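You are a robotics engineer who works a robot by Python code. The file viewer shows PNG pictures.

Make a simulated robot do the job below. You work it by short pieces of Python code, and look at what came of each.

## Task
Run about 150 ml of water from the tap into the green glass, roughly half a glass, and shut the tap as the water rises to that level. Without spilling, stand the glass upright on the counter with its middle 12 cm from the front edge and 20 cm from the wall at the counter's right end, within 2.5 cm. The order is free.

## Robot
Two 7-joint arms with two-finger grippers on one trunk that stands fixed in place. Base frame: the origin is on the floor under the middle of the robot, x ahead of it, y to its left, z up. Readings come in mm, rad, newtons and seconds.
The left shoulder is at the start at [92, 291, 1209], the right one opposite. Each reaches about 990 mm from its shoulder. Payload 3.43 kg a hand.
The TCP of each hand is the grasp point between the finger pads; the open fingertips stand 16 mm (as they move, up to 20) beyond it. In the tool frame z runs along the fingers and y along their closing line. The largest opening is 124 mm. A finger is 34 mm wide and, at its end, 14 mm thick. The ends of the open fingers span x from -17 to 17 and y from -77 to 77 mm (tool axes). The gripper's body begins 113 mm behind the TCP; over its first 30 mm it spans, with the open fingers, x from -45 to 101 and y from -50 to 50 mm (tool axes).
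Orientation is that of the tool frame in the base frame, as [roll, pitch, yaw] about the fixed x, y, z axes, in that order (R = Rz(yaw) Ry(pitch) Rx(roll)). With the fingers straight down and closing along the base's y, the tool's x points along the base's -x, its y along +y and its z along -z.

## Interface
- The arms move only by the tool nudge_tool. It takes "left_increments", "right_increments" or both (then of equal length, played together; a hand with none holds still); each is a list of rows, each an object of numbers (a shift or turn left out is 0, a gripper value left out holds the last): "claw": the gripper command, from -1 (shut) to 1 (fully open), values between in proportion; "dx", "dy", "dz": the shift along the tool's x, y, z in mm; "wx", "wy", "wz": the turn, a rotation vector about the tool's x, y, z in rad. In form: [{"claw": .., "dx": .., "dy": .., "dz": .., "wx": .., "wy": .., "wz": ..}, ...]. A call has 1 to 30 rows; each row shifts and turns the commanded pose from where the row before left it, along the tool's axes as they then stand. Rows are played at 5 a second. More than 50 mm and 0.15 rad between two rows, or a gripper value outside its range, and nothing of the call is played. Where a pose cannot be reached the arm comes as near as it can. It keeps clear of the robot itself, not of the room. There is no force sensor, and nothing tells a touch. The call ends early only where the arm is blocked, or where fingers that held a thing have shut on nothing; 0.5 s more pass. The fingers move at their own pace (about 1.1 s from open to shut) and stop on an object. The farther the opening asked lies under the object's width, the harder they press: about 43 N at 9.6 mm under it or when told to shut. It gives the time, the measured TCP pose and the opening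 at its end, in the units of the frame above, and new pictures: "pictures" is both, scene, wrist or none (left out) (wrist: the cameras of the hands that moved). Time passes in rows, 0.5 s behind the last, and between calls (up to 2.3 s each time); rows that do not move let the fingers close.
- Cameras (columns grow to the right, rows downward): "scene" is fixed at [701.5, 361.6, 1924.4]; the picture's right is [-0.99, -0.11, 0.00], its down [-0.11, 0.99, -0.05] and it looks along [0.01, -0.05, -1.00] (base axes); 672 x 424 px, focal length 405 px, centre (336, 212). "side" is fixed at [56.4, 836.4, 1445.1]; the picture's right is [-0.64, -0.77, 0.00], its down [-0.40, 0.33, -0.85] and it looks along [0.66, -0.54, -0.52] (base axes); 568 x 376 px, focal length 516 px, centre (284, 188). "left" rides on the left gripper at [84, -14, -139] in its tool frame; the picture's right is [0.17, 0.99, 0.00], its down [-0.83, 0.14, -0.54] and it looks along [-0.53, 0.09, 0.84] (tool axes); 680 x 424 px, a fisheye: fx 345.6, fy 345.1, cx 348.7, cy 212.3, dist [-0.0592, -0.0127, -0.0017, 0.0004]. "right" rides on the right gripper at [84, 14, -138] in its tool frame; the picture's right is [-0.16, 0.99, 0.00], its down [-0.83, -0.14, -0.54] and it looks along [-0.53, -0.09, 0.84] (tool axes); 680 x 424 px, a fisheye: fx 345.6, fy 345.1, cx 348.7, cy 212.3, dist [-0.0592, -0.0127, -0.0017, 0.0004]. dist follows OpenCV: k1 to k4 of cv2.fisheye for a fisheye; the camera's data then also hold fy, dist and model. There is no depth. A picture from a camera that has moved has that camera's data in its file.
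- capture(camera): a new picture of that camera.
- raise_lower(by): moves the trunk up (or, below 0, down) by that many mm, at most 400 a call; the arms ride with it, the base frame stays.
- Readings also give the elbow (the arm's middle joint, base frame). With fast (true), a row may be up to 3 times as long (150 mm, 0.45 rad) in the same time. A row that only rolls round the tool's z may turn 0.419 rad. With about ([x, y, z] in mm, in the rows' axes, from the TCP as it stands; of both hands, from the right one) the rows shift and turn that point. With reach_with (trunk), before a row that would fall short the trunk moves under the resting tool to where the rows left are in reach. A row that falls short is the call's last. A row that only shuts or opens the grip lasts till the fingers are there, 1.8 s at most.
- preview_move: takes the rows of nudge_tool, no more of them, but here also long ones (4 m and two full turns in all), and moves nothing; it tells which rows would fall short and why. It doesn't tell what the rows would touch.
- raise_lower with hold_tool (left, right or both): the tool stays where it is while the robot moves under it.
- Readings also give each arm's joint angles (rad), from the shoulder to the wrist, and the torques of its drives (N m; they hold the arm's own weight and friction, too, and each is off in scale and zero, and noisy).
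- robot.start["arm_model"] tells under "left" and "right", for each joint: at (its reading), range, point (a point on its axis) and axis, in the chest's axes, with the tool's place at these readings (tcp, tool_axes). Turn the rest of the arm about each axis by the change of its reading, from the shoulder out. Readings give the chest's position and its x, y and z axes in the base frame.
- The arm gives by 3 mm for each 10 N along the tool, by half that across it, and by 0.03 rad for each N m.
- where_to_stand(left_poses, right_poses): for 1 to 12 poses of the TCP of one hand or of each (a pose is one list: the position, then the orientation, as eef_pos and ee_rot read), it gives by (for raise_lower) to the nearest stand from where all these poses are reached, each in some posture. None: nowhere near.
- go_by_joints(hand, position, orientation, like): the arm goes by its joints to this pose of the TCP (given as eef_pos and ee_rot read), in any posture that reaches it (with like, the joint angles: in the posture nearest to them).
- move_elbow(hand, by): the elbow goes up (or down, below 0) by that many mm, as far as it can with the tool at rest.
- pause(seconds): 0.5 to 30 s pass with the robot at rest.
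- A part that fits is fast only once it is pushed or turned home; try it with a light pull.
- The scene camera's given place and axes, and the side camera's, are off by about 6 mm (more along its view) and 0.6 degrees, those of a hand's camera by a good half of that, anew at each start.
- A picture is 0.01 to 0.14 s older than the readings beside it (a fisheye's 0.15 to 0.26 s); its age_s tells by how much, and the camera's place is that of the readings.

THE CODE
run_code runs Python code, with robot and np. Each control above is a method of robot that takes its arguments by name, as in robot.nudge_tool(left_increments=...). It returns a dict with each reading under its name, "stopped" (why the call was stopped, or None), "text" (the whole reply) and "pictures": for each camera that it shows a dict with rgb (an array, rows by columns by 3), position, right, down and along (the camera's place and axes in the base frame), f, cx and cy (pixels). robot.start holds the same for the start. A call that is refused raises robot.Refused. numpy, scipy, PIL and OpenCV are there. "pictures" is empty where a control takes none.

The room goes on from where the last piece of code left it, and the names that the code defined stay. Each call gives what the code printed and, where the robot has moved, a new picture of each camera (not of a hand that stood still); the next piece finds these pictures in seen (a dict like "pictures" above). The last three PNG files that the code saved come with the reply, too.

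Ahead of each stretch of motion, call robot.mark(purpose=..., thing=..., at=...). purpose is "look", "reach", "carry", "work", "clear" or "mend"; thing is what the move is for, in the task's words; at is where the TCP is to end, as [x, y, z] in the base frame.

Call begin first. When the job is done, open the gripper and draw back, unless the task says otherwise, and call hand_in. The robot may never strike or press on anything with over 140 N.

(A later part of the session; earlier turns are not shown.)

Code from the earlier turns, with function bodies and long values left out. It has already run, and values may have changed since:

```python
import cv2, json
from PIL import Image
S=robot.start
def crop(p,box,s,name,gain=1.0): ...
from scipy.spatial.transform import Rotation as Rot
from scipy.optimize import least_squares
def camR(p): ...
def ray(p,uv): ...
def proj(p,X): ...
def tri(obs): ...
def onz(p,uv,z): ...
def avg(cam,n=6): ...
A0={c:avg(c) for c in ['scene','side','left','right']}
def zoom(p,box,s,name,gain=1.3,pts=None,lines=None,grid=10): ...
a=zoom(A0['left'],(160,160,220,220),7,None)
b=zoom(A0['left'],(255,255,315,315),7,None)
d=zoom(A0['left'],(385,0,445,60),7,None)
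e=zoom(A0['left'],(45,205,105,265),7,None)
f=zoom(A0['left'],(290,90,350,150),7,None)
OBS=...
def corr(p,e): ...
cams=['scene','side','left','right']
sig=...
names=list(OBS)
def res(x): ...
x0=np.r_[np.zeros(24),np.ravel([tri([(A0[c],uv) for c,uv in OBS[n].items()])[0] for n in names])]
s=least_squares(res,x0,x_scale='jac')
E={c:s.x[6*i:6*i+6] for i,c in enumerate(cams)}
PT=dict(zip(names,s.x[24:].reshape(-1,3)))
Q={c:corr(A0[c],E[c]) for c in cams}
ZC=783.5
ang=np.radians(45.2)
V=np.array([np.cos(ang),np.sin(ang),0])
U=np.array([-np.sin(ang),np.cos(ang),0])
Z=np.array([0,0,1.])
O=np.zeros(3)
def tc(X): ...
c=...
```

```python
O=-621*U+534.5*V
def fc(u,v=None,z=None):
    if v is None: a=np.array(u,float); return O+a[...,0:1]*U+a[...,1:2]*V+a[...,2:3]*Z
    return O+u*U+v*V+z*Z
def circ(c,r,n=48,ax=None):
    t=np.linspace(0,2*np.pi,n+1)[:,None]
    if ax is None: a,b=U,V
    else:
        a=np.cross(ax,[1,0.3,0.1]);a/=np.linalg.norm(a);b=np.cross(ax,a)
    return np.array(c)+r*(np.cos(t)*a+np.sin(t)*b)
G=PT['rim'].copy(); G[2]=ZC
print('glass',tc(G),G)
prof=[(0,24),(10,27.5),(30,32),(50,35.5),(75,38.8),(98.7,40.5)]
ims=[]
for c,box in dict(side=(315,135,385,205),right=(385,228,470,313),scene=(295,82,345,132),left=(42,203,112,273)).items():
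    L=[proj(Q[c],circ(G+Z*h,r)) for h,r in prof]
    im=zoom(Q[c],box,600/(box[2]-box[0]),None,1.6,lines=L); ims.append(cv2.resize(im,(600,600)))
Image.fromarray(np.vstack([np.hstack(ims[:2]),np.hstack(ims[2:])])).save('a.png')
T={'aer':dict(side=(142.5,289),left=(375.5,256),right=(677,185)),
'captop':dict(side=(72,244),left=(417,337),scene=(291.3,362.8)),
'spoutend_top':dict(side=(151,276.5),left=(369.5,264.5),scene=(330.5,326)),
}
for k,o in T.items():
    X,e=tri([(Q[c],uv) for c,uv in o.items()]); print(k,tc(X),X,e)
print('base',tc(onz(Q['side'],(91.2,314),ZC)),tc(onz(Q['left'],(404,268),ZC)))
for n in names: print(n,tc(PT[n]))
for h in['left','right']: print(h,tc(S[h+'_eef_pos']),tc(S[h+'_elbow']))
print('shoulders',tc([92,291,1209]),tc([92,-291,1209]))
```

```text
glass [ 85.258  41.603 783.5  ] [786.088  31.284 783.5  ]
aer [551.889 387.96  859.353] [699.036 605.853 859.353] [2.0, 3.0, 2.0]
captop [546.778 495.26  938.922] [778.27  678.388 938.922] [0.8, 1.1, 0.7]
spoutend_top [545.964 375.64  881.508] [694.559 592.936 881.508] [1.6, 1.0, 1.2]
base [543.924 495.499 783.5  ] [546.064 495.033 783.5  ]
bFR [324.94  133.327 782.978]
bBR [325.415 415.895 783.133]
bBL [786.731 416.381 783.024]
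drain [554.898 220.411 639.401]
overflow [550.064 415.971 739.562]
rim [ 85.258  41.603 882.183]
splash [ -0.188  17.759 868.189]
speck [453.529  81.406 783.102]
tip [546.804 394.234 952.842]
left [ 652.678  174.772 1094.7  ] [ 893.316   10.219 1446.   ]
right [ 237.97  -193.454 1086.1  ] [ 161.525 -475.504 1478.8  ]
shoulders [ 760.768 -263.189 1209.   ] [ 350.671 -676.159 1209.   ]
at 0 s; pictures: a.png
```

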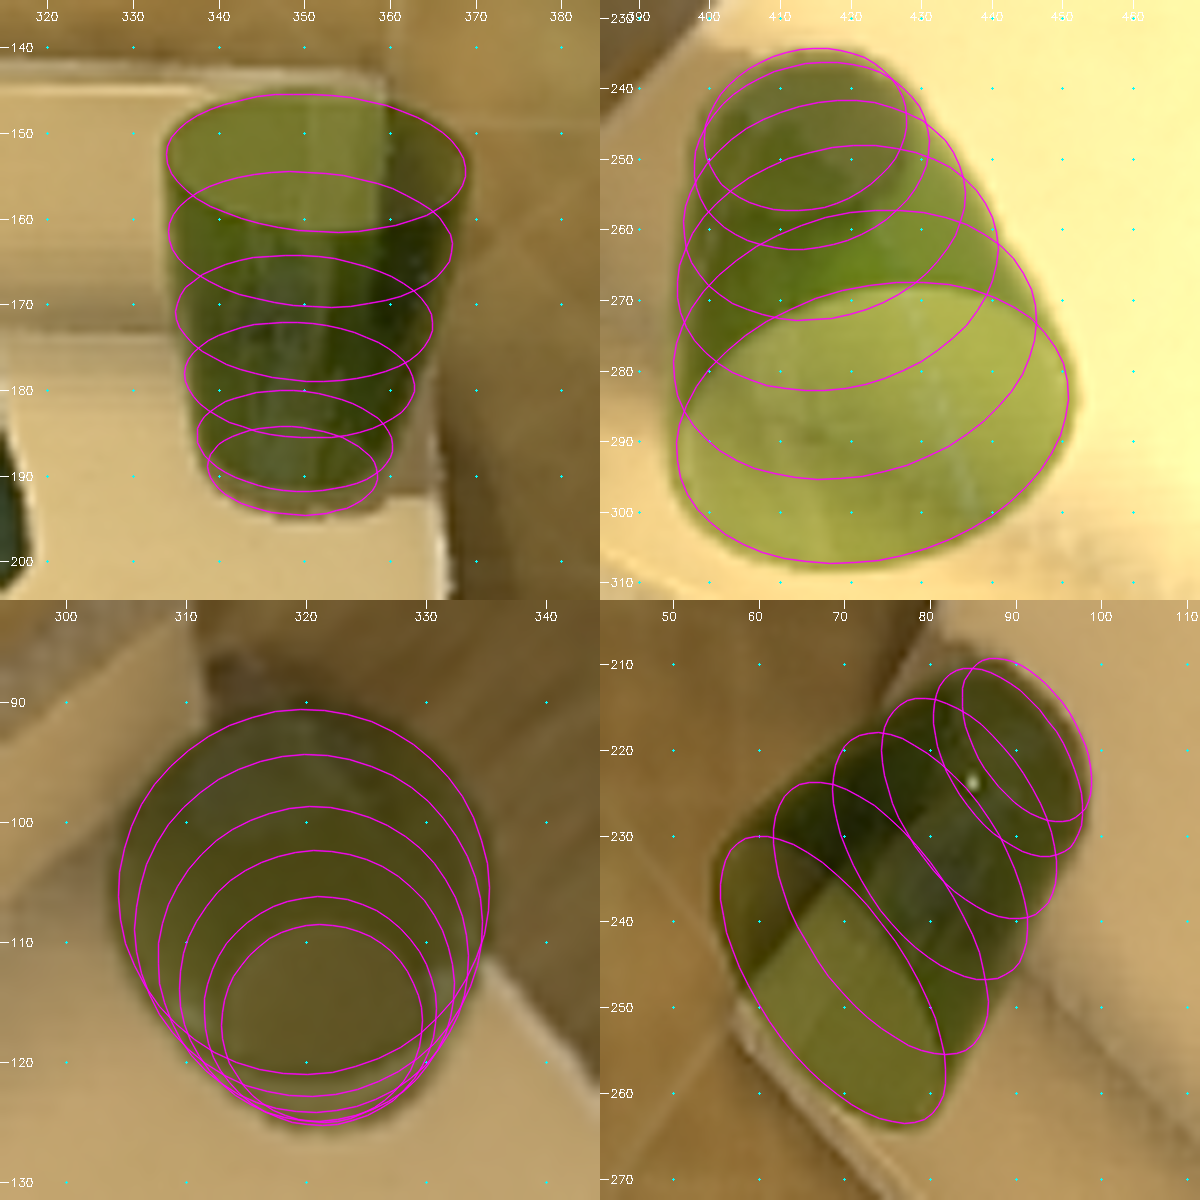

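```python
def toolR(heading,pitch,camup=True,roll=0):
    # heading: base yaw (deg) of the fingers; pitch: deg below horizontal
    h=np.radians(heading);p=np.radians(pitch)
    z=np.array([np.cos(h)*np.cos(p),np.sin(h)*np.cos(p),-np.sin(p)])
    x=np.array([np.cos(h)*np.sin(p),np.sin(h)*np.sin(p),np.cos(p)])
    if not camup: x=-x
    R=np.c_[x,np.cross(z,x),z]
    return R@Rot.from_rotvec([0,0,np.radians(roll)]).as_matrix()
def pose(p,R): return [float(a) for a in np.r_[p,Rot.from_matrix(R).as_euler('xyz')]]
F=fc(547,368,815); print(F)
for hd in [45,56,65]:
  for pt in [0,15,30]:
    for cu in [True,False]:
        r=robot.where_to_stand(right_poses=[pose(F,toolR(hd,pt,cu))]); print('fill',hd,pt,cu,r['text'][:150])
for hd in [56,65]:
  for pt in [0,15]:
        r=robot.where_to_stand(right_poses=[pose(fc(547,392,940),toolR(hd,pt))]); print('lever',hd,pt,r['text'][:150])
print(r)
for uv in [(301,262),(341,230),(376,355),(415,323)]:
    print([tc(onz(Q['scene'],uv,z)) for z in(650,670)])
```

```text
[688.441 588.245 815.   ]
solution.py:74: UserWarning: Gimbal lock detected. Setting third angle to zero since it is not possible to uniquely determine all angles.
fill 45 0 True by: None
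fill 45 0 False by: None
fill 45 15 True by: None
fill 45 15 False by: None
fill 45 30 True by: None
fill 45 30 False by: None
fill 56 0 True by: None
fill 56 0 False by: None
fill 56 15 True by: None
fill 56 15 False by: None
fill 56 30 True by: None
fill 56 30 False by: None
fill 65 0 True by: None
fill 65 0 False by: None
fill 65 15 True by: None
fill 65 15 False by: None
fill 65 30 True by: None
fill 65 30 False by: None
lever 56 0 by: None
lever 56 15 by: None
lever 65 0 by: None
lever 65 15 by: None
{'stopped': None, 'text': 'by: None', 'by': None, 'pictures': {}}
[array([371.869, 360.016, 650.   ]), array([371.959, 357.785, 670.   ])]
[array([372.547, 199.351, 650.   ]), array([372.627, 199.639, 670.   ])]
[array([741.273, 357.709, 650.   ]), array([735.573, 355.514, 670.   ])]
[array([741.494, 201.617, 650.   ]), array([735.79, 201.87, 670.  ])]
at 0 s; pictures: scene, side
```

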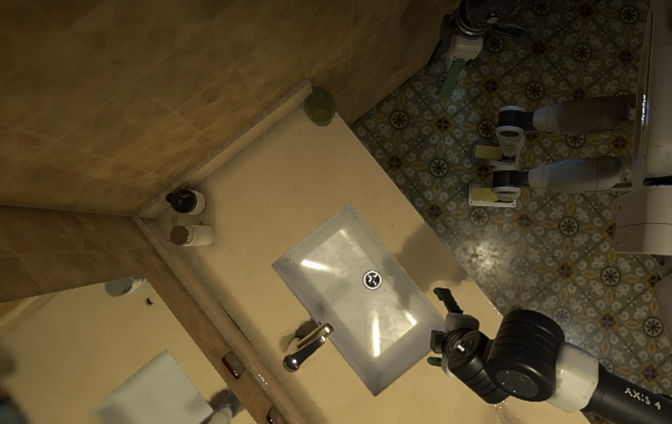

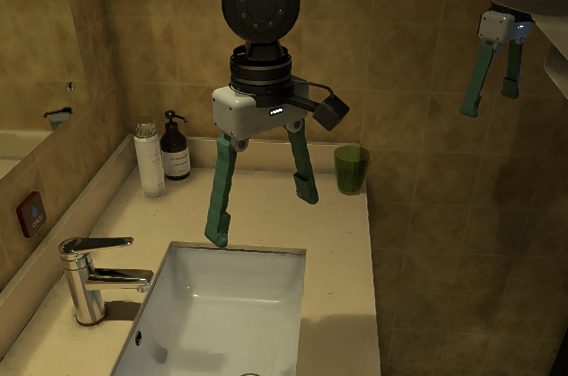

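```python
import warnings; warnings.filterwarnings('ignore')
import time
t=time.time()
for z in [820,940]:
  for hd,pt in [(55,5),(55,20),(55,35),(65,20),(45,20)]:
    out=[]
    for v in [150,200,240,270,300,330,360]:
        r=robot.where_to_stand(right_poses=[pose(fc(540,v,z),toolR(hd,pt))]); out.append((v,r['by']))
        if r['by'] is None: break
    print(z,hd,pt,out)
print(time.time()-t)
```

```text
820 55 5 [(150, None)]
820 55 20 [(150, -100.0), (200, None)]
820 55 35 [(150, None)]
820 65 20 [(150, None)]
820 45 20 [(150, None)]
940 55 5 [(150, None)]
940 55 20 [(150, 0.0), (200, None)]
940 55 35 [(150, None)]
940 65 20 [(150, 0.0), (200, None)]
940 45 20 [(150, None)]
1.564645767211914
at 0 s; pictures: scene, side
```

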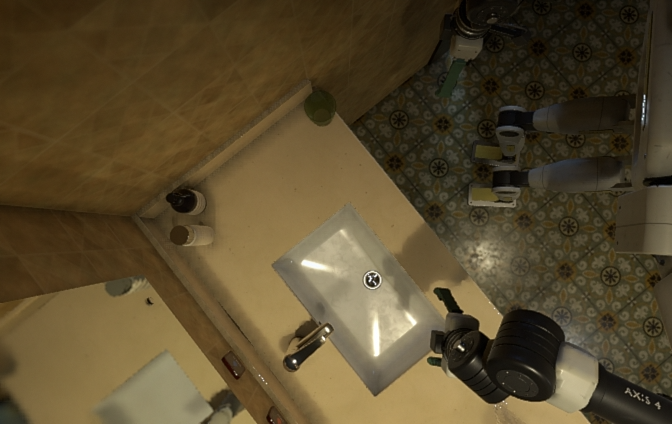

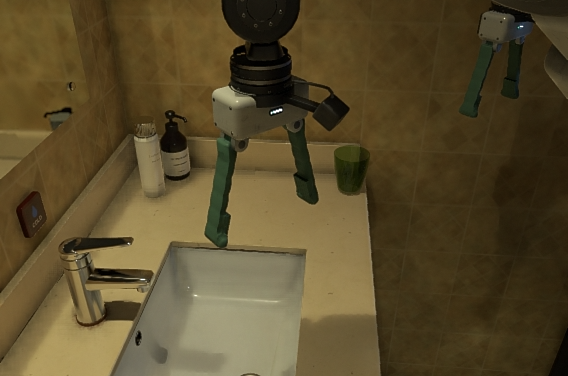

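```python
def stretch(p,box,s,name=None,lo=None,hi=None,**kw):
    g=p['rgb'].mean(2); x0,y0,x1,y1=box
    if lo is None: lo,hi=np.percentile(g[y0:y1,x0:x1],[8,99])
    g=np.clip((g-lo)/(hi-lo),0,1)**1.25*255
    return zoom(np.dstack([g]*3),box,s,name,1.0,**kw)
stretch(Q['left'],(220,60,500,300),4,'a.png',grid=20)
stretch(Q['side'],(115,240,310,376),6,'b.png')
stretch(Q['scene'],(265,200,440,400),5,'c.png',lo=90,hi=190)
```

```text
at 0 s; pictures: a.png, b.png, c.png
```

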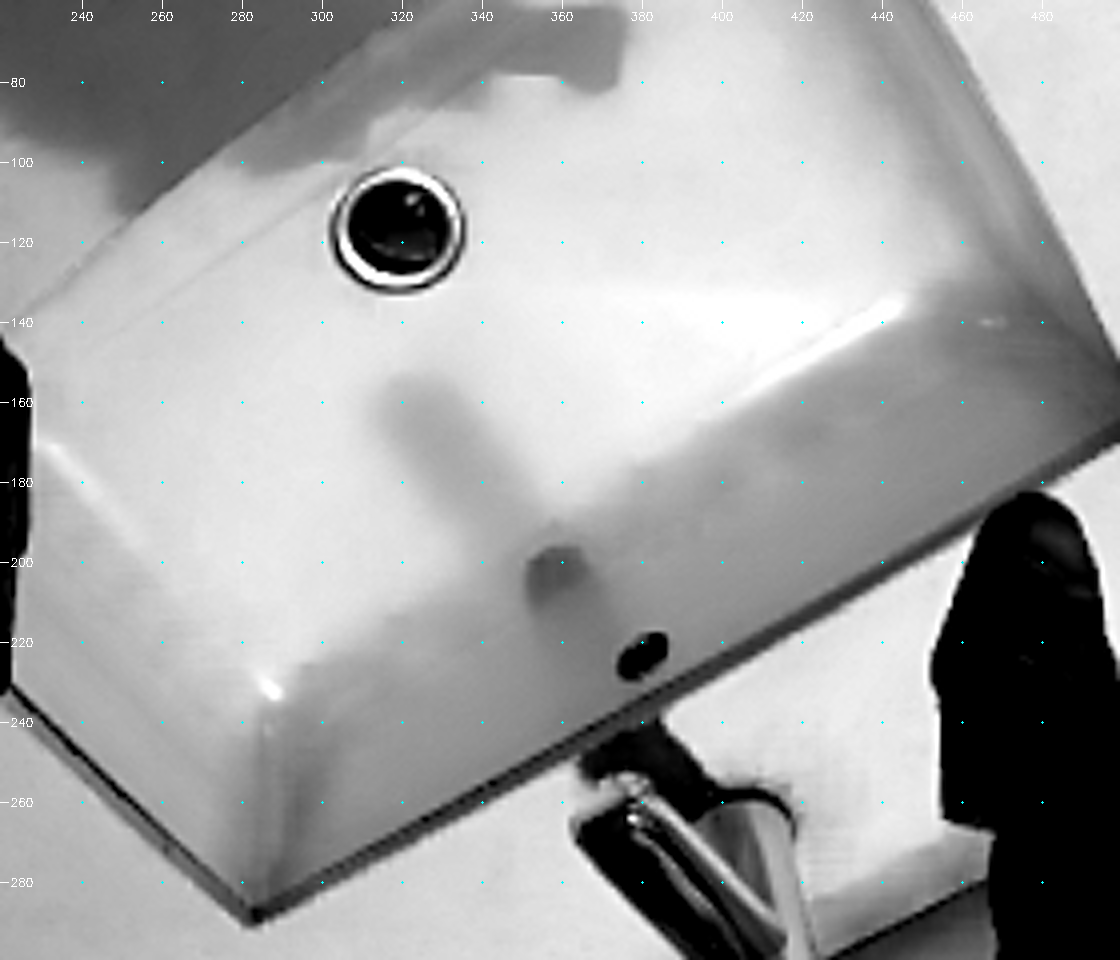

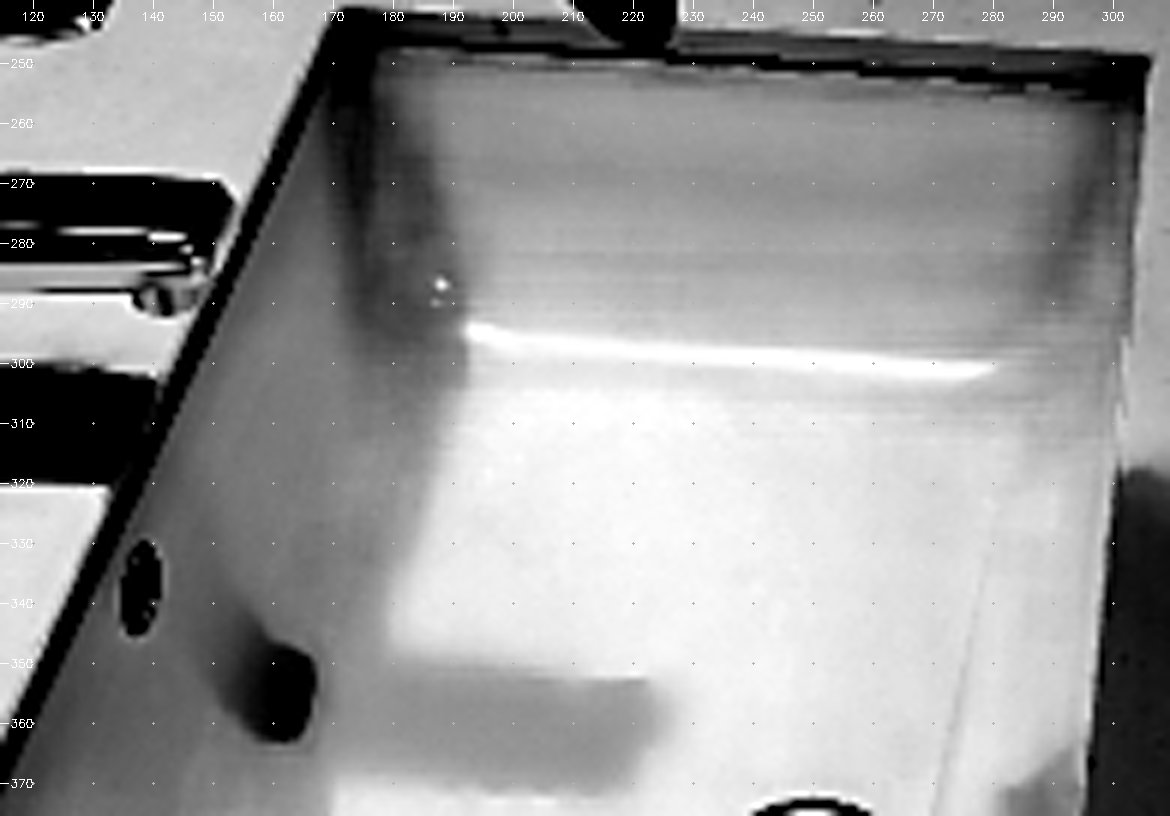

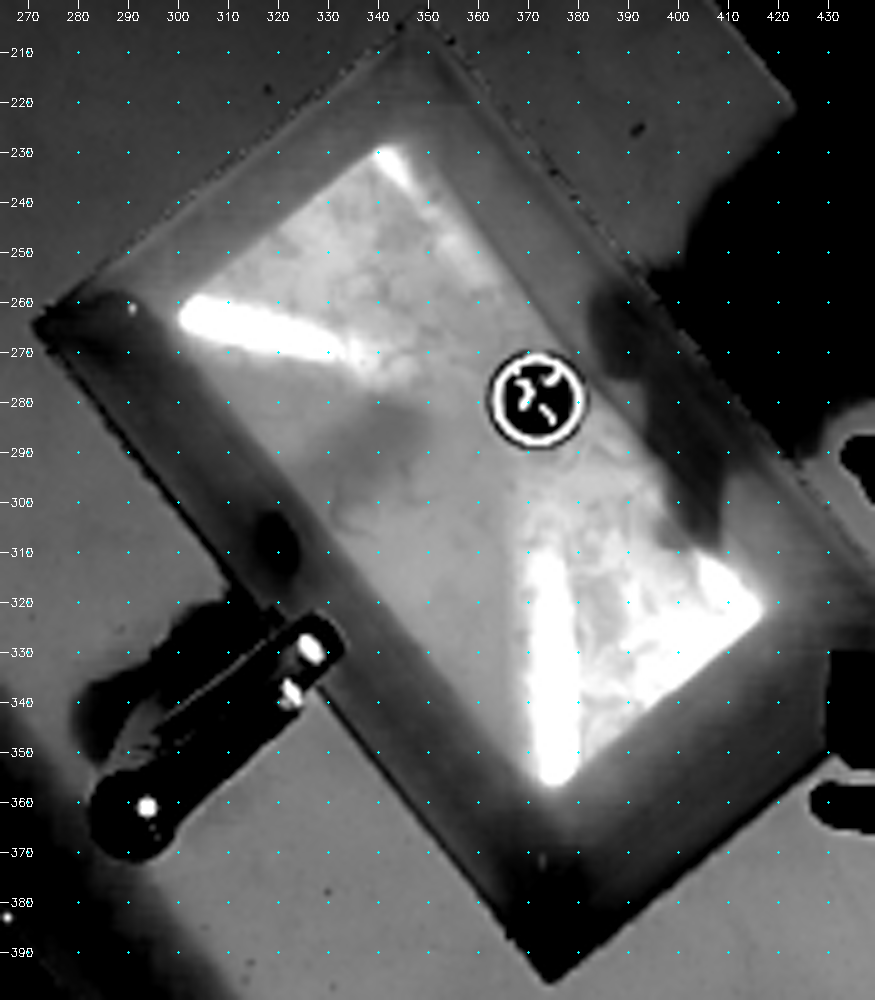

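```python
T={'spot':dict(left=(358,203),side=(162,355.5),right=(622,156),scene=(319.5,307.5)),
'shend':dict(left=(320,157),side=(222,361.5),scene=(347,283.5)),
'handsh':dict(left=(284,102),side=(282,373),scene=(383,266))}
for k,o in T.items():
    X,e=tri([(Q[c],uv) for c,uv in o.items()]); print(k,tc(X),e)
def line2d(c,uv):
    o,d=ray(Q[c],uv); o=tc(o); d=np.array([d@U,d@V,d[2]]); return [(z,round(float(o[1]+d[1]*(z-o[2])/d[2]),1)) for z in (640,650,660,670,680)]
print('floor edge')
for c,uv in [('scene',(350,332)),('scene',(312,283)),('side',(185,325)),('left',(400,164)),('left',(320,211)),('right',(600,176))]: print(c,line2d(c,uv))
print('front seam')
for c,uv in [('scene',(370,259)),('side',(275,355)),('left',(280,117))]: print(c,line2d(c,uv))
# rectified elevation of tap in plane u=546
def ortho(p,f,w,h,gain=1.2):
    xx,yy=np.meshgrid(np.arange(w),np.arange(h)); X=f(xx.ravel().astype(float),yy.ravel().astype(float))
    uv=proj(p,X).astype(np.float32)
    im=cv2.remap(p['rgb'].astype(np.float32),uv[:,0].reshape(h,w),uv[:,1].reshape(h,w),cv2.INTER_CUBIC)
    return np.ascontiguousarray((255*np.clip(im/255*gain,0,1)**.8).astype(np.uint8))
def elev(p,u,v0=340,v1=560,z0=760,z1=990,s=4):
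    im=ortho(p,lambda x,y:fc(np.c_[np.full_like(x,u),v1-x/s,z1-y/s]),int((v1-v0)*s),int((z1-z0)*s))
    for v in range(v0,v1,20):
        cv2.putText(im,str(v),(int((v1-v)*s)-12,12),0,.4,(255,255,255),1)
        for z in range(z0,z1,20): cv2.circle(im,(int((v1-v)*s),int((z1-z)*s)),1,(0,255,255),-1)
    for z in range(z0,z1,20): cv2.putText(im,str(z),(2,int((z1-z)*s)+4),0,.4,(255,255,255),1)
    return im
Image.fromarray(np.hstack([elev(Q['side'],546,s=3),elev(Q['side'],562,s=3)])).save('a.png')
```

```text
spot [516.516 398.242 659.038] [1.6, 5.5, 1.0, 3.5]
shend [512.602 283.636 647.202] [2.1, 4.7, 6.5]
handsh [536.798 162.107 662.15 ] [8.7, 2.9, 7.5]
floor edge
scene [(640, 377.5), (650, 376.3), (660, 375.1), (670, 373.8), (680, 372.6)]
scene [(640, 375.2), (650, 374.0), (660, 372.7), (670, 371.5), (680, 370.3)]
side [(640, 375.1), (650, 371.6), (660, 368.2), (670, 364.8), (680, 361.3)]
left [(640, 384.1), (650, 379.5), (660, 374.8), (670, 370.1), (680, 365.4)]
left [(640, 379.8), (650, 375.2), (660, 370.6), (670, 366.0), (680, 361.4)]
right [(640, 400.9), (650, 389.9), (660, 378.8), (670, 367.8), (680, 356.7)]
front seam
scene [(640, 185.3), (650, 185.6), (660, 185.8), (670, 186.1), (680, 186.4)]
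side [(640, 180.8), (650, 179.7), (660, 178.7), (670, 177.7), (680, 176.7)]
left [(640, 176.5), (650, 175.3), (660, 174.1), (670, 172.9), (680, 171.7)]
at 0 s; pictures: a.png
```

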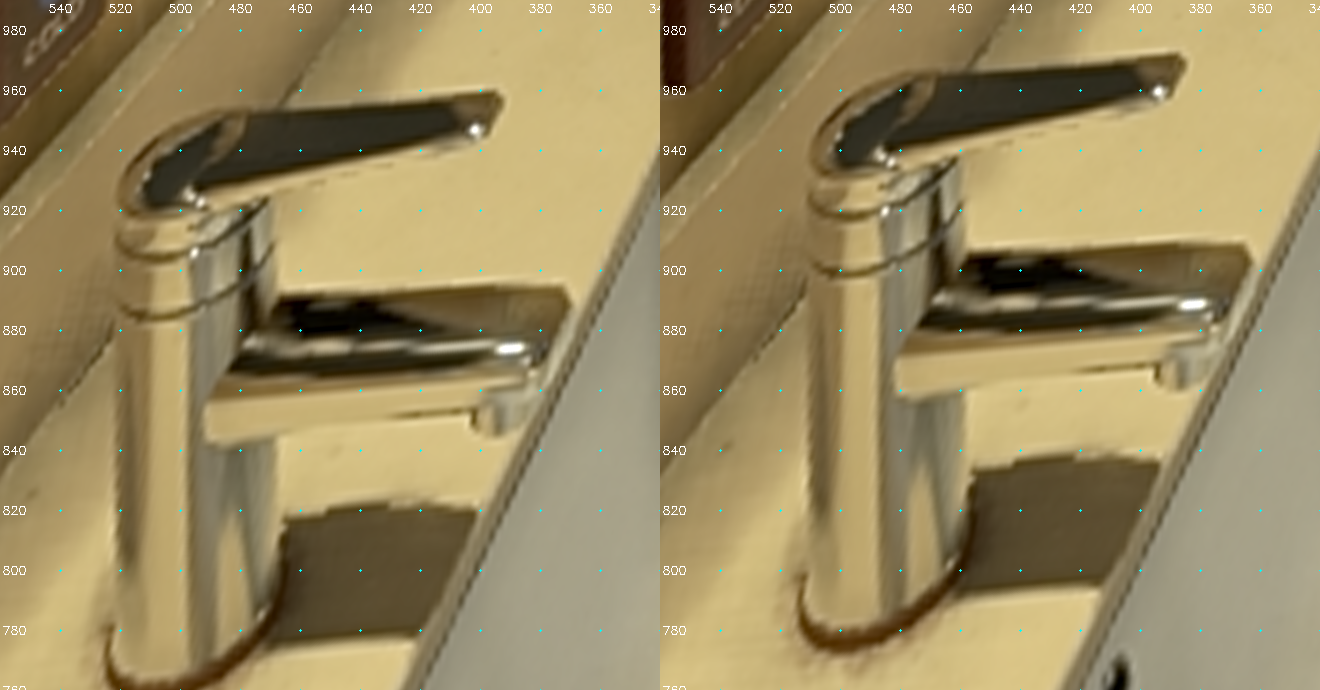

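```python
def RR(e): return Rot.from_euler('xyz',e).as_matrix()
pL=np.array(S['left_eef_pos']);RL=RR(S['left_ee_rot'])
def toolview(p,p0,R,xp,s=3.2):
    im=ortho(p,lambda x,y:p0+np.c_[np.full_like(x,xp),100-x/s,-230+y/s]@R.T,int(200*s),int(270*s),1.8)
    for y in range(-80,100,20):
        cv2.putText(im,str(y),(int((100-y)*s)-12,12),0,.4,(255,255,255),1)
        for z in range(-220,40,20): cv2.circle(im,(int((100-y)*s),int((z+230)*s)),1,(0,255,255),-1)
    for z in range(-220,40,20): cv2.putText(im,str(z),(2,int((z+230)*s)+4),0,.4,(255,255,255),1)
    return im
Image.fromarray(np.hstack([toolview(Q['side'],pL,RL,12),toolview(Q['left'],pL,RL,12)])).save('a.png')
zoom(Q['side'],(190,0,360,255),4.5,'b.png',1.8,grid=0)
zoom(Q['right'],(130,130,580,424),3,'c.png',2.5,grid=0)
```

```text
at 0 s; pictures: a.png, b.png, c.png
```

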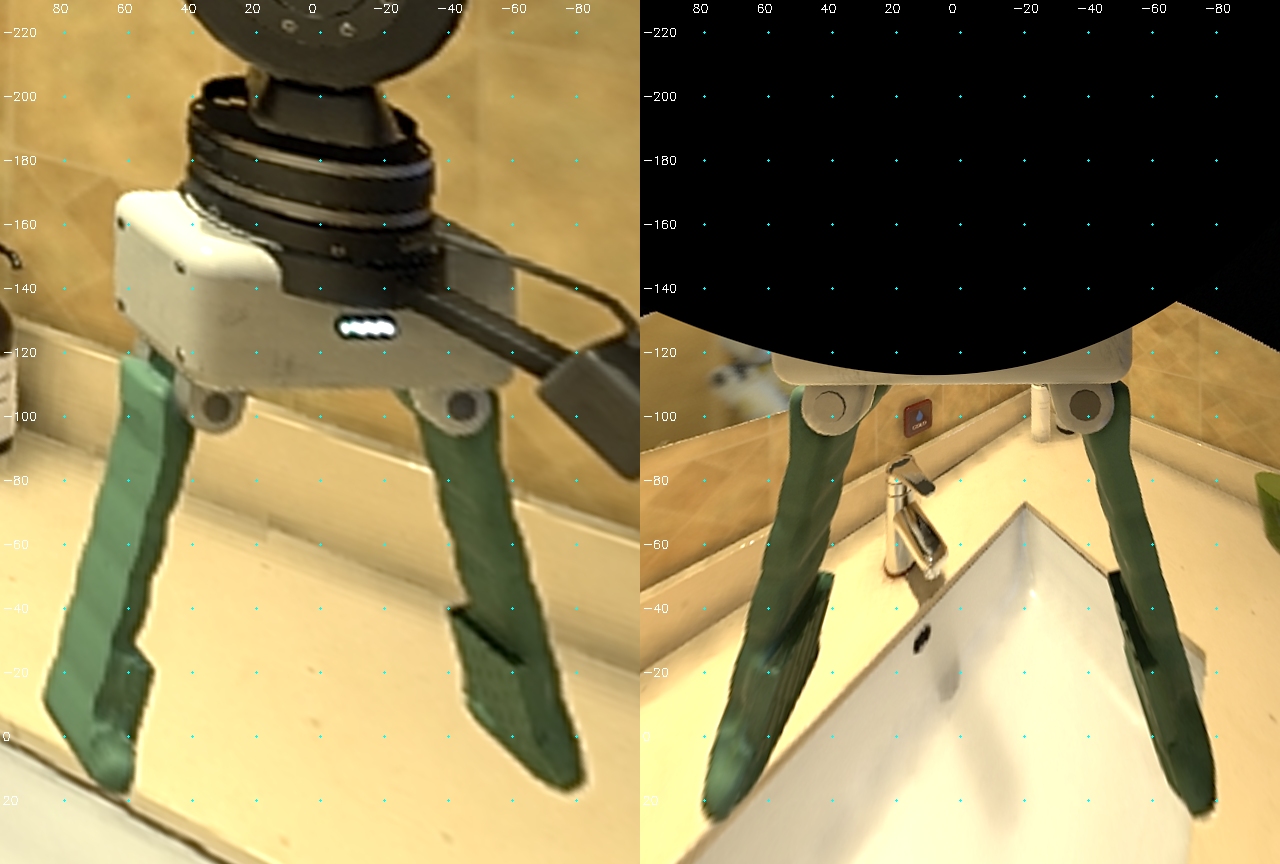

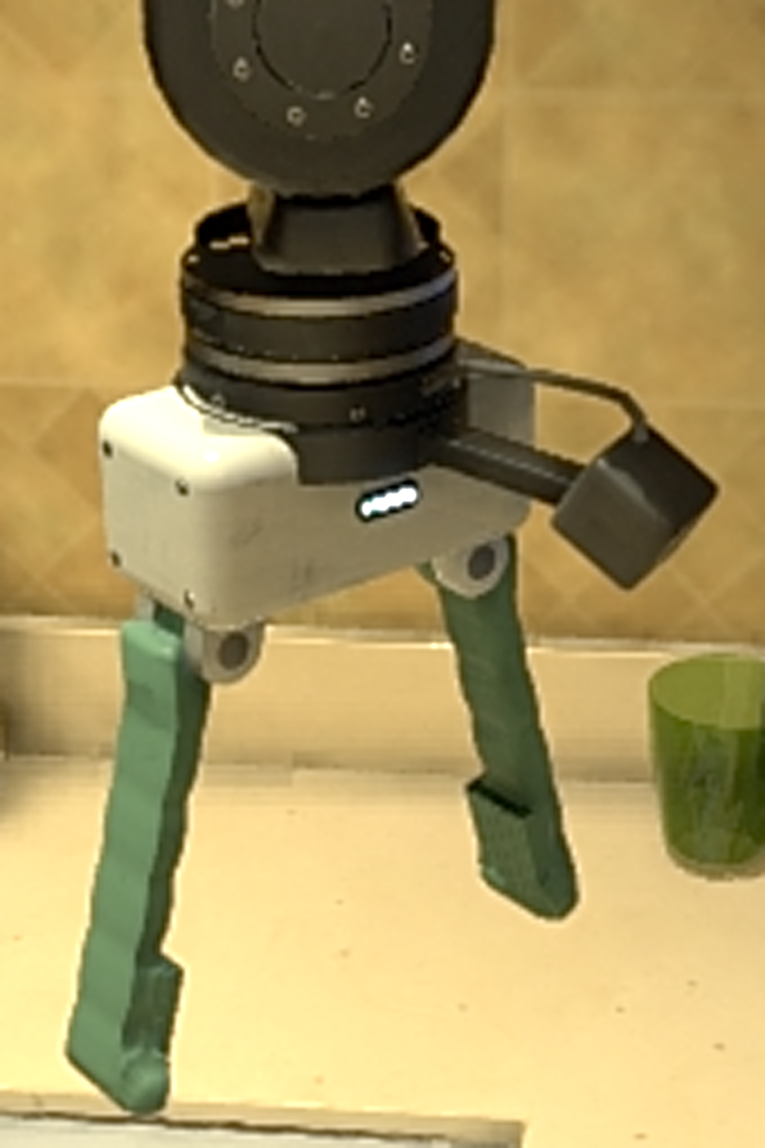

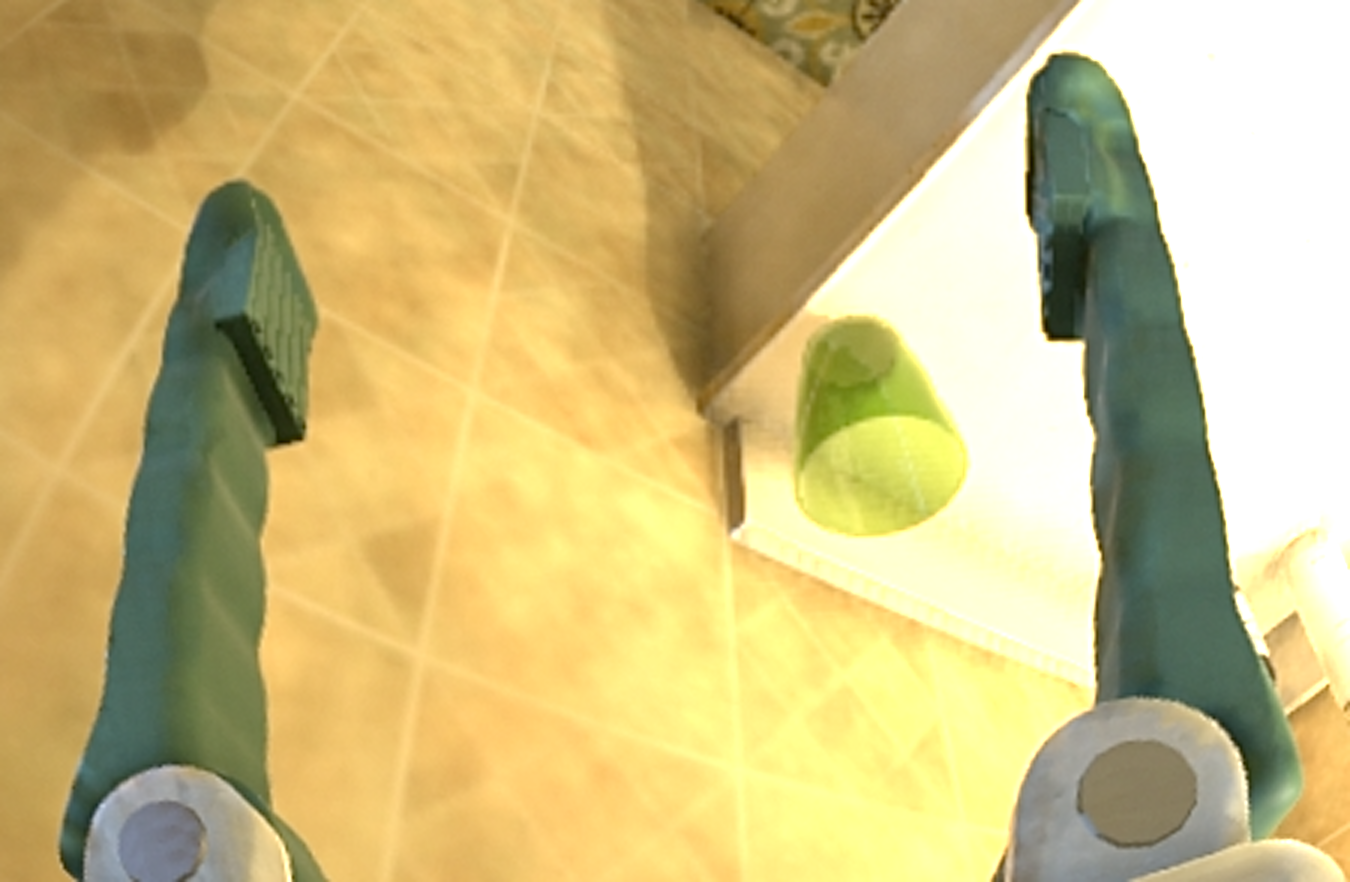

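```python
from scipy.spatial.transform import Slerp
from scipy.interpolate import PchipInterpolator, CubicSpline
state=dict(S)
def cur(h='left'): return np.array(state[h+'_eef_pos'],float),RR(state[h+'_ee_rot'])
def rows_from(poses,start=None,claws=None):
    p,R=start if start is not None else cur(); rows=[]
    for i,(q,Rq) in enumerate(poses):
        d=R.T@(q-p); w=Rot.from_matrix(R.T@Rq).as_rotvec()
        r=dict(dx=d[0],dy=d[1],dz=d[2],wx=w[0],wy=w[1],wz=w[2]); r={k:float(v) for k,v in r.items()}
        if claws is not None and claws[i] is not None: r['claw']=float(claws[i])
        rows.append(r); p,R=q,Rq
    return rows
def W(w): return fc(*w[:3]),toolR(w[3],w[4],True,w[5])
def spline(wps,n=None,step=40,turn=0.13,ease=0.25):
    # wps: rows of (u,v,z,heading,pitch,roll)
    w=np.array(wps,float)
    def cost(a,b):
        pa,Ra=W(a);pb,Rb=W(b)
        return max(np.linalg.norm(pa-pb)/step,np.linalg.norm(Rot.from_matrix(Ra.T@Rb).as_rotvec())/turn,1e-6)
    t=np.r_[0,np.cumsum([cost(a,b) for a,b in zip(w[:-1],w[1:])])]
    f=PchipInterpolator(t,w); tt=np.linspace(0,t[-1],300); ww=f(tt)
    c=np.r_[0,np.cumsum([cost(a,b) for a,b in zip(ww[:-1],ww[1:])])]
    if n is None: n=int(np.ceil(c[-1]))+2
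    v=np.ones(n)
    if n>=5: v[[0,-1]]=0.35; v[[1,-2]]=0.7
    sfrac=np.cumsum(v)/v.sum()
    return f(np.interp(sfrac*c[-1],c,tt))
def gapcmd(g): return 2*g/124-1
for roll0 in (180,-180):
  for hd in (-15,-30):
    wps=[(*tc(cur()[0]),0,90,roll0),(400,100,1030,-10,65,roll0/2),(200,0,935,hd,38,0),(85,42,842,hd,38,0),(120,70,900,hd,38,0),(450,320,880,40,38,0),(547,360,715,45,38,0),(547,300,800,45,38,0),(547,320,960,45,38,0),(547,400,955,45,38,0)]
    ww=spline(wps,n=30)
    r=robot.preview_move(left_increments=rows_from([W(w) for w in ww]))
    print(roll0,hd,r['text'])
print(r.keys())
```

```text
180 -15 left hand would fall short: row 4, 5, 6, 7, 8, 9, 10, 11, 12, 13, 14, 15, 16, 17, 18, 19, 20, 21, 22, 23 (row 4: joint 5, 7 at its end (1 is at the shoulder); short by 34.0 mm and 0.175 rad; another posture of the arm reaches the last pose; with reach_with the robot looks for a place from which the rows are in reach)
180 -30 left hand would fall short: row 4, 5, 6, 7, 8, 9, 10, 11, 12, 13, 14, 15, 16, 17, 18, 19, 20, 21, 22, 23, 24, 25, 26, 27, 28, 29, 30 (row 4: joint 5, 7 at its end (1 is at the shoulder); short by 30.0 mm and 0.157 rad; another posture of the arm reaches the last pose; with reach_with the robot looks for a place from which the rows are in reach)
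-180 -15 left hand would fall short: row 14, 15, 16, 17, 18 (row 14: joint 2 at its end (1 is at the shoulder); short by 35.0 mm and 0.157 rad; another posture of the arm reaches the last pose; with reach_with the robot looks for a place from which the rows are in reach)
-180 -30 left hand would fall short: row 16, 17, 18 (row 16: joint 1, 2 at its end (1 is at the shoulder); short by 69.0 mm and 0.0 rad; another posture of the arm reaches the last pose; with reach_with the robot looks for a place from which the rows are in reach)
dict_keys(['stopped', 'text', 'left hand would fall short', 'pictures'])
at 0 s; pictures: scene, side
```

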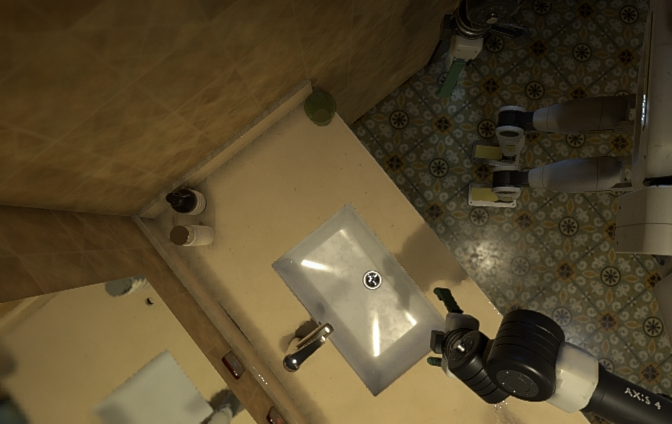

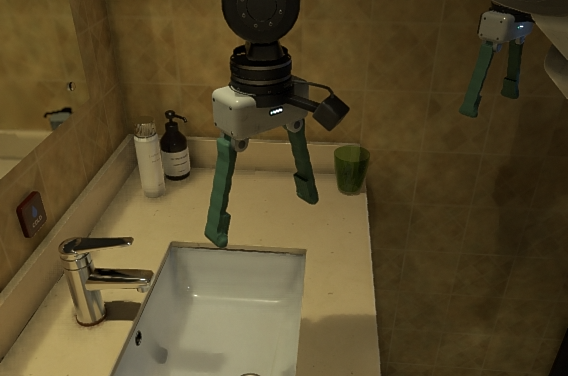

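```python
AM=S['arm_model']
def FK(q,h='left',st=None):
    st=st or state
    m=AM[h]; C=np.array(st['chest axes']).T; c=np.array(st['chest position'])
    R=np.eye(3);t=np.zeros(3);pts=[]
    for i in range(7):
        a=np.array(m['axis'][i]);a=a/np.linalg.norm(a);p=np.array(m['point'][i])
        pts.append(R@p+t)
        th=q[i]-m['at'][i];K=np.array([[0,-a[2],a[1]],[a[2],0,-a[0]],[-a[1],a[0],0]])
        Ri=np.eye(3)+np.sin(th)*K+(1-np.cos(th))*K@K
        t=t+R@(p-Ri@p);R=R@Ri
    return c+C@(R@np.array(m['tcp'])+t),C@R@np.array(m['tool_axes']).T,c+np.array(pts)@C.T
print(FK(S['left_joint angles']))
def IK(p,R,q0,h='left',wq=0.5):
    lo,hi=np.array(AM[h]['range']).T
    def f(q):
        a,B,_=FK(q,h); return np.r_[a-p,300*Rot.from_matrix(R.T@B).as_rotvec(),wq*(q-q0)]
    s=least_squares(f,np.clip(q0,lo+.031,hi-.031),bounds=(lo+.03,hi-.03),max_nfev=60)
    return s.x,np.linalg.norm(s.fun[:6])
rng=np.random.default_rng(0); lo,hi=np.array(AM['left']['range']).T
for name,w in [('glass-15',(85,42,842,-15,38,0)),('glass0',(85,42,842,0,38,0)),('basin',(547,360,715,45,38,0)),('lever',(547,400,955,45,38,0))]:
    print(name); p,R=W(w); sol=[]
    for k in range(14):
        q0=np.array(S['left_joint angles']) if k==0 else rng.uniform(lo,hi)
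        if k==0:q0[6]-=3.14
        q,e=IK(p,R,q0)
        if e<1: sol.append(q)
    for q in sorted(sol,key=lambda q:q[1]): print('  ',q,FK(q)[2][3].round())
```

```text
(array([ 476.72 ,  525.03 , 1095.689]), array([[-1.   , -0.002, -0.001],
       [-0.002,  1.   , -0.   ],
       [ 0.001,  0.   , -1.   ]]), array([[  91.53 ,  215.406, 1208.774],
       [  91.5  ,  290.306, 1208.774],
       [ 112.324,  377.825, 1281.076],
       [ 192.461,  575.795, 1448.332],
       [ 450.765,  485.98 , 1405.638],
       [ 477.087,  525.041, 1340.67 ],
       [ 477.057,  525.039, 1285.694]]))
glass-15
   [ 1.021 -0.238 -0.345  1.468  0.304 -1.042  2.929] [280. 189. 887.]
   [ 1.08  -0.074 -0.505  1.476  0.12  -1.076 -2.972] [302. 246. 888.]
   [ 1.08  -0.074 -0.505  1.476  0.121 -1.076 -2.972] [302. 246. 888.]
   [ 1.313  0.195 -0.862  1.469 -0.287 -1.047 -2.165] [365. 341. 941.]
   [ 1.891  0.303 -1.685  1.448 -0.532 -0.805 -1.135] [ 455.  375. 1111.]
   [ 1.873  0.307 -1.657  1.448 -0.532 -0.814 -1.161] [ 454.  376. 1106.]
   [ 1.668  0.317 -1.358  1.45  -0.508 -0.907 -1.471] [ 428.  381. 1043.]
   [ 1.699  0.319 -1.401  1.45  -0.515 -0.894 -1.424] [ 433.  381. 1052.]
glass0
   [ 1.068 -0.371 -0.419  1.333  0.831 -0.888  2.712] [286. 139. 912.]
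   [ 1.068 -0.371 -0.419  1.333  0.831 -0.888  2.712] [286. 139. 912.]
   [ 1.117 -0.225 -0.613  1.341  0.786 -1.014  2.972] [306. 187. 905.]
   [ 2.364 -0.211 -2.536  1.36  -0.681 -0.511  0.101] [ 461.  192. 1265.]
   [ 1.191 -0.076 -0.8    1.365  0.646 -1.133 -2.972] [331. 238. 911.]
   [ 1.191 -0.076 -0.8    1.365  0.646 -1.133 -2.972] [331. 238. 911.]
   [ 2.12   0.049 -2.025  1.334 -0.827 -0.788 -0.376] [ 477.  281. 1186.]
   [ 1.362  0.124 -1.039  1.412  0.118 -1.243 -2.211] [377. 311. 949.]
   [ 1.956  0.137 -1.749  1.335 -0.82  -0.943 -0.661] [ 469.  312. 1131.]
basin
   [ 1.803 -0.371  2.036  1.478  0.001 -0.406  1.594] [ 435.  178. 1072.]
   [ 1.803 -0.371  2.036  1.478  0.001 -0.407  1.594] [ 435.  178. 1072.]
   [ 1.066 -0.27   0.778  1.453  0.491 -0.577  2.496] [290. 210. 888.]
   [ 2.055 -0.163  2.536  1.472 -0.236 -0.44   1.201] [ 470.  246. 1149.]
   [ 0.86   0.685 -0.532  1.467  0.33  -1.103 -2.11 ] [206. 521. 921.]
   [ 1.993  0.796 -2.272  1.438 -0.618 -0.909 -0.176] [ 372.  548. 1145.]
   [ 1.582  0.951 -1.606  1.457 -0.452 -1.063 -0.739] [ 302.  585. 1075.]
   [-1.122  2.369  0.814  1.437 -0.624 -0.892 -0.128] [ 378.  542. 1151.]
   [-1.03   2.477  0.593  1.436 -0.63  -0.818  0.068] [ 404.  514. 1172.]
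   [-1.005  2.52   0.517  1.437 -0.627 -0.79   0.138] [ 413.  501. 1179.]
   [-0.999  2.532  0.497  1.437 -0.625 -0.783  0.157] [ 416.  498. 1181.]
   [-0.997  2.536  0.492  1.437 -0.624 -0.781  0.162] [ 416.  497. 1181.]
lever
   [ 1.674 -0.354  1.03   1.673  0.955 -0.625  1.616] [ 429.  183. 1056.]
   [ 1.652 -0.343  0.996  1.67   0.974 -0.639  1.634] [ 427.  186. 1049.]
   [ 2.632 -0.103  2.536  1.739 -0.014 -0.313  0.779] [ 443.  269. 1366.]
   [ 2.632 -0.103  2.536  1.739 -0.014 -0.313  0.779] [ 443.  269. 1366.]
   [ 1.145  0.547 -0.277  1.647  1.122 -1.477  2.933] [298. 483. 946.]
   [ 1.139  0.555 -0.276  1.653  1.086 -1.482  2.972] [296. 486. 946.]
   [ 2.422  0.99  -2.086  1.648 -1.118 -0.766 -0.205] [ 321.  597. 1258.]
   [ 2.396  0.999 -2.044  1.646 -1.13  -0.778 -0.218] [ 320.  599. 1253.]
   [ 2.325  1.02  -1.931  1.641 -1.161 -0.809 -0.253] [ 317.  603. 1239.]
   [ 2.25   1.037 -1.814  1.635 -1.19  -0.842 -0.288] [ 314.  606. 1225.]
   [-0.413  2.404  0.433  1.685 -0.864 -0.562  0.053] [ 352.  539. 1347.]
   [-0.384  2.465  0.339  1.692 -0.808 -0.527  0.106] [ 360.  523. 1361.]
   [-0.363  2.536  0.242  1.699 -0.743 -0.492  0.164] [ 368.  503. 1374.]
at 0 s; pictures: none, as the robot has not moved
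```

```python
print('left splash',tc(onz(Q['left'],(648,160),ZC)))
q0=np.array(S['left_joint angles'])
def seg_d(P,a,b):
    t=np.clip((P-a)@(b-a)/((b-a)@(b-a)),0,1); return np.linalg.norm(P-a-t[:,None]*(b-a),axis=1).min()
pr,Rr,jr=FK(S['right_joint angles'],'right')
RP=pr+np.array([[0,77,16],[0,-77,16],[0,60,-60],[0,55,-120],[0,55,-160],[0,55,-245],[-40,0,-130]])@Rr.T
def clr(q):
    p,R,j=FK(q); return round(min(seg_d(RP,j[3],j[4]),seg_d(RP,j[4],j[5]),seg_d(RP,j[5],p)))
for hd in (-25,-33,-40):
    R=toolR(hd,38); pg=G+Z*58; pre=pg-125*R[:,2]
    like=np.array([1.9,0.55,-1.6,1.8,-0.4,-0.8,-1.1])
    qg,e=IK(pg,R,like); qp,e2=IK(pre,R,like)
    print(hd,qg,round(e,1),clr(qg),FK(qg)[2][3],'\n  ',qp,round(e2,1),clr(qp),FK(qp)[2][3],tc(pre))
    if hd==-33:
        for t in np.linspace(0,1,11):
            q=q0+(qp-q0)*t; p,Rq,j=FK(q); print('    ',round(t,1),tc(p).round(),p.round(),Rq[:,2].round(2),'elbow',tc(j[3]).round(),clr(q),round(seg_d(p[None],pL,pre)))
```

```text
left splash [1122.141  600.183  783.5  ]
-25 [ 1.903  0.368 -1.715  1.461 -0.427 -0.626 -1.309] 0.0 140 [ 450.197  399.181 1116.233] 
   [ 1.996  0.57  -1.635  1.914 -0.71  -0.791 -1.053] 0.0 104 [ 428.747  471.014 1156.909] [177.936   8.237 918.458]
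-33 [ 1.916  0.403 -1.738  1.442 -0.376 -0.464 -1.424] 0.0 162 [ 447.211  412.378 1121.314] 
   [ 2.002  0.653 -1.656  1.888 -0.576 -0.608 -1.269] 0.0 140 [ 412.933  498.672 1160.345] [181.678  21.46  918.458]
     0.0 [ 653.  174. 1096.] [ 477.  525. 1096.] [-0. -0. -1.] elbow [ 890.   10. 1448.] 471 1
     0.1 [ 693.  209. 1066.] [ 473.  578. 1066.] [ 0.13 -0.05 -0.99] elbow [ 953.    6. 1407.] 532 60
     0.2 [ 709.  230. 1020.] [ 476.  604. 1020.] [ 0.24 -0.11 -0.96] elbow [ 996.    6. 1352.] 560 109
     0.3 [695. 239. 966.] [492. 601. 966.] [ 0.33 -0.17 -0.93] elbow [1018.   12. 1290.] 564 150
     0.4 [650. 237. 916.] [523. 568. 916.] [ 0.41 -0.23 -0.88] elbow [1016.   25. 1227.] 543 184
     0.5 [579. 224. 878.] [564. 509. 878.] [ 0.47 -0.29 -0.84] elbow [ 991.   44. 1172.] 500 199
     0.6 [492. 200. 857.] [609. 430. 857.] [ 0.51 -0.34 -0.79] elbow [ 947.   65. 1131.] 440 190
     0.7 [399. 164. 856.] [649. 339. 856.] [ 0.55 -0.39 -0.74] elbow [ 888.   86. 1108.] 368 159
     0.8 [312. 119. 869.] [679. 246. 869.] [ 0.58 -0.42 -0.7 ] elbow [ 819.  103. 1106.] 290 111
     0.9 [239.  69. 892.] [697. 159. 892.] [ 0.61 -0.43 -0.66] elbow [ 748.  112. 1124.] 212 55
     1.0 [182.  21. 918.] [703.  85. 918.] [ 0.66 -0.43 -0.62] elbow [ 679.  110. 1160.] 140 0
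-40 [ 1.926  0.423 -1.751  1.406 -0.352 -0.313 -1.518] 0.0 183 [ 445.564  419.536 1124.993] 
   [ 2.005  0.7   -1.663  1.836 -0.517 -0.43  -1.418] 0.0 170 [ 402.892  513.902 1162.725] [183.414  33.36  918.458]
at 0 s; pictures: none, as the robot has not moved
```

```python
def upd(r):
    for k,v in r.items():
        if k not in('pictures','text'): state[k]=v
    p,R=cur(); z=R[:,2]
    print('t',r.get('clock'),'stopped',r['stopped'],'TCP',p,'uvz',tc(p).round(1),'hd %.1f pitch %.1f ytilt %.1f'%(np.degrees(np.arctan2(z[1],z[0])),np.degrees(-np.arcsin(z[2])),np.degrees(np.arcsin(R[2,1]))),'gap',state['left_finger_gap'])
    print('  q',state['left_joint angles'],'tau',state['left_joint torques'],'elbow',state['left_elbow'],'chest',state['chest position'])
    return r
Rg=toolR(-30,42); pre=fc(185,15,985)
qp,e=IK(pre,Rg,np.array([2.15,0.65,-1.65,1.85,-0.6,-0.6,-1.2])); print(qp,e,clr(qp))
path=[FK(q0+(qp-q0)*t)[0] for t in np.linspace(0,1,21)]
print('min z',min(p[2] for p in path),'max dev',max(seg_d(p[None],pL,pre) for p in path),'max v',max(tc(p)[1] for p in path))
robot.mark(purpose='reach',thing='green glass',at=[float(a) for a in G+Z*58])
pp=pose(pre,Rg)
r=upd(robot.go_by_joints(hand='left',position=pp[:3],orientation=pp[3:],like=[float(a) for a in qp]))
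print(r['text'])
```

```text
[ 2.213  0.592 -1.657  1.924 -0.866 -0.536 -0.934] 0.0008733329319075745 127
min z 889.4127877741134 max dev 184.5806942209835 max v 225.97177489519194
t 6.3 stopped None TCP [696.8  82.2 984.9] uvz [184.5  14.8 984.9] hd -30.0 pitch 41.8 ytilt -0.0 gap 123.9
  q [2.187, 0.595, -1.609, 1.925, -0.897, -0.545, -0.944] tau [19.97, 0.02, 8.95, 1.03, 2.11, -0.88, 0.03] elbow [426.5, 481.3, 1221.1] chest [74.8, -0.1, 1216.8]
clock: 6.3
left_eef_pos: [696.8, 82.2, 984.9]
left_ee_rot: [-3.141, -0.841, -0.524]
left_finger_gap: 123.9
left_joint angles: [2.187, 0.595, -1.609, 1.925, -0.897, -0.545, -0.944]
left_joint torques: [19.97, 0.02, 8.95, 1.03, 2.11, -0.88, 0.03]
left_elbow: [426.5, 481.3, 1221.1]
right_eef_pos: [512.0, -28.1, 1086.4]
right_ee_rot: [3.141, 0.002, -3.139]
right_finger_gap: 124.2
right_joint angles: [2.964, 0.051, -2.044, 1.735, -1.009, 0.738, -3.014]
right_joint torques: [21.0, 6.57, 6.88, -6.13, -0.09, -0.33, -0.09]
right_elbow: [369.3, -284.7, 1477.3]
trunk travel left (down, up): [-362.0, 228.0]
chest position: [74.8, -0.1, 1216.8]
chest axes: [[0.8396, 0.0, -0.5432], [0.0, 1.0, 0.0001], [0.5432, -0.0001, 0.8396]]
at 6 s; pictures: scene, left, side
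```

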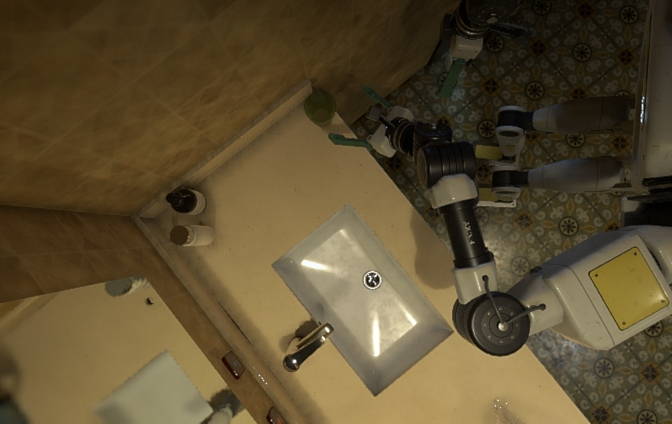

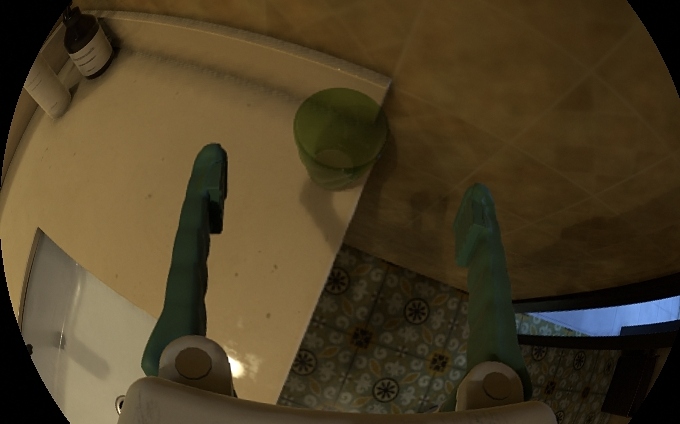

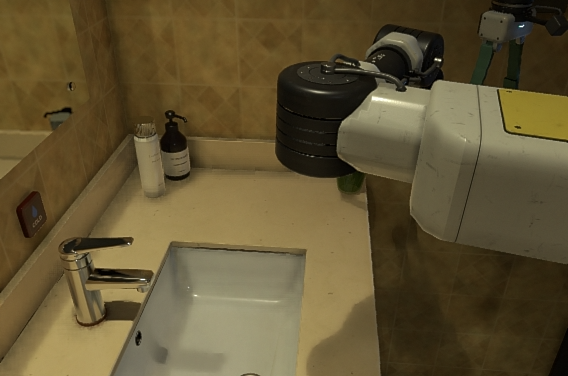

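```python
A1={c:avg(c,8) for c in ['scene','side','left']}
Q1={c:corr(A1[c],E[c]) for c in A1}
prof=[(0,25.5),(10,29),(30,33.7),(50,37.3),(75,40.3),(98.7,42)]
L=[proj(Q1['left'],circ(G+Z*h,r)) for h,r in (prof[0],prof[-1])]
zoom(Q1['left'],(280,65,405,200),8,'a.png',3,lines=L,pts=proj(Q1['left'],PT['splash']))
zoom(Q1['left'],(280,65,405,200),8,'b.png',3.5)
a=zoom(Q1['left'],(10,200,70,260),8,None,2,pts=proj(Q1['left'],PT['bBR']))
b=zoom(Q1['left'],(0,320,60,380),8,None,2,pts=proj(Q1['left'],PT['overflow']))
c=zoom(Q1['scene'],(420,305,480,365),8,None,1.5)
Image.fromarray(np.hstack([a,b,c])).save('c.png')
```

```text
at 6 s; pictures: a.png, b.png, c.png
```

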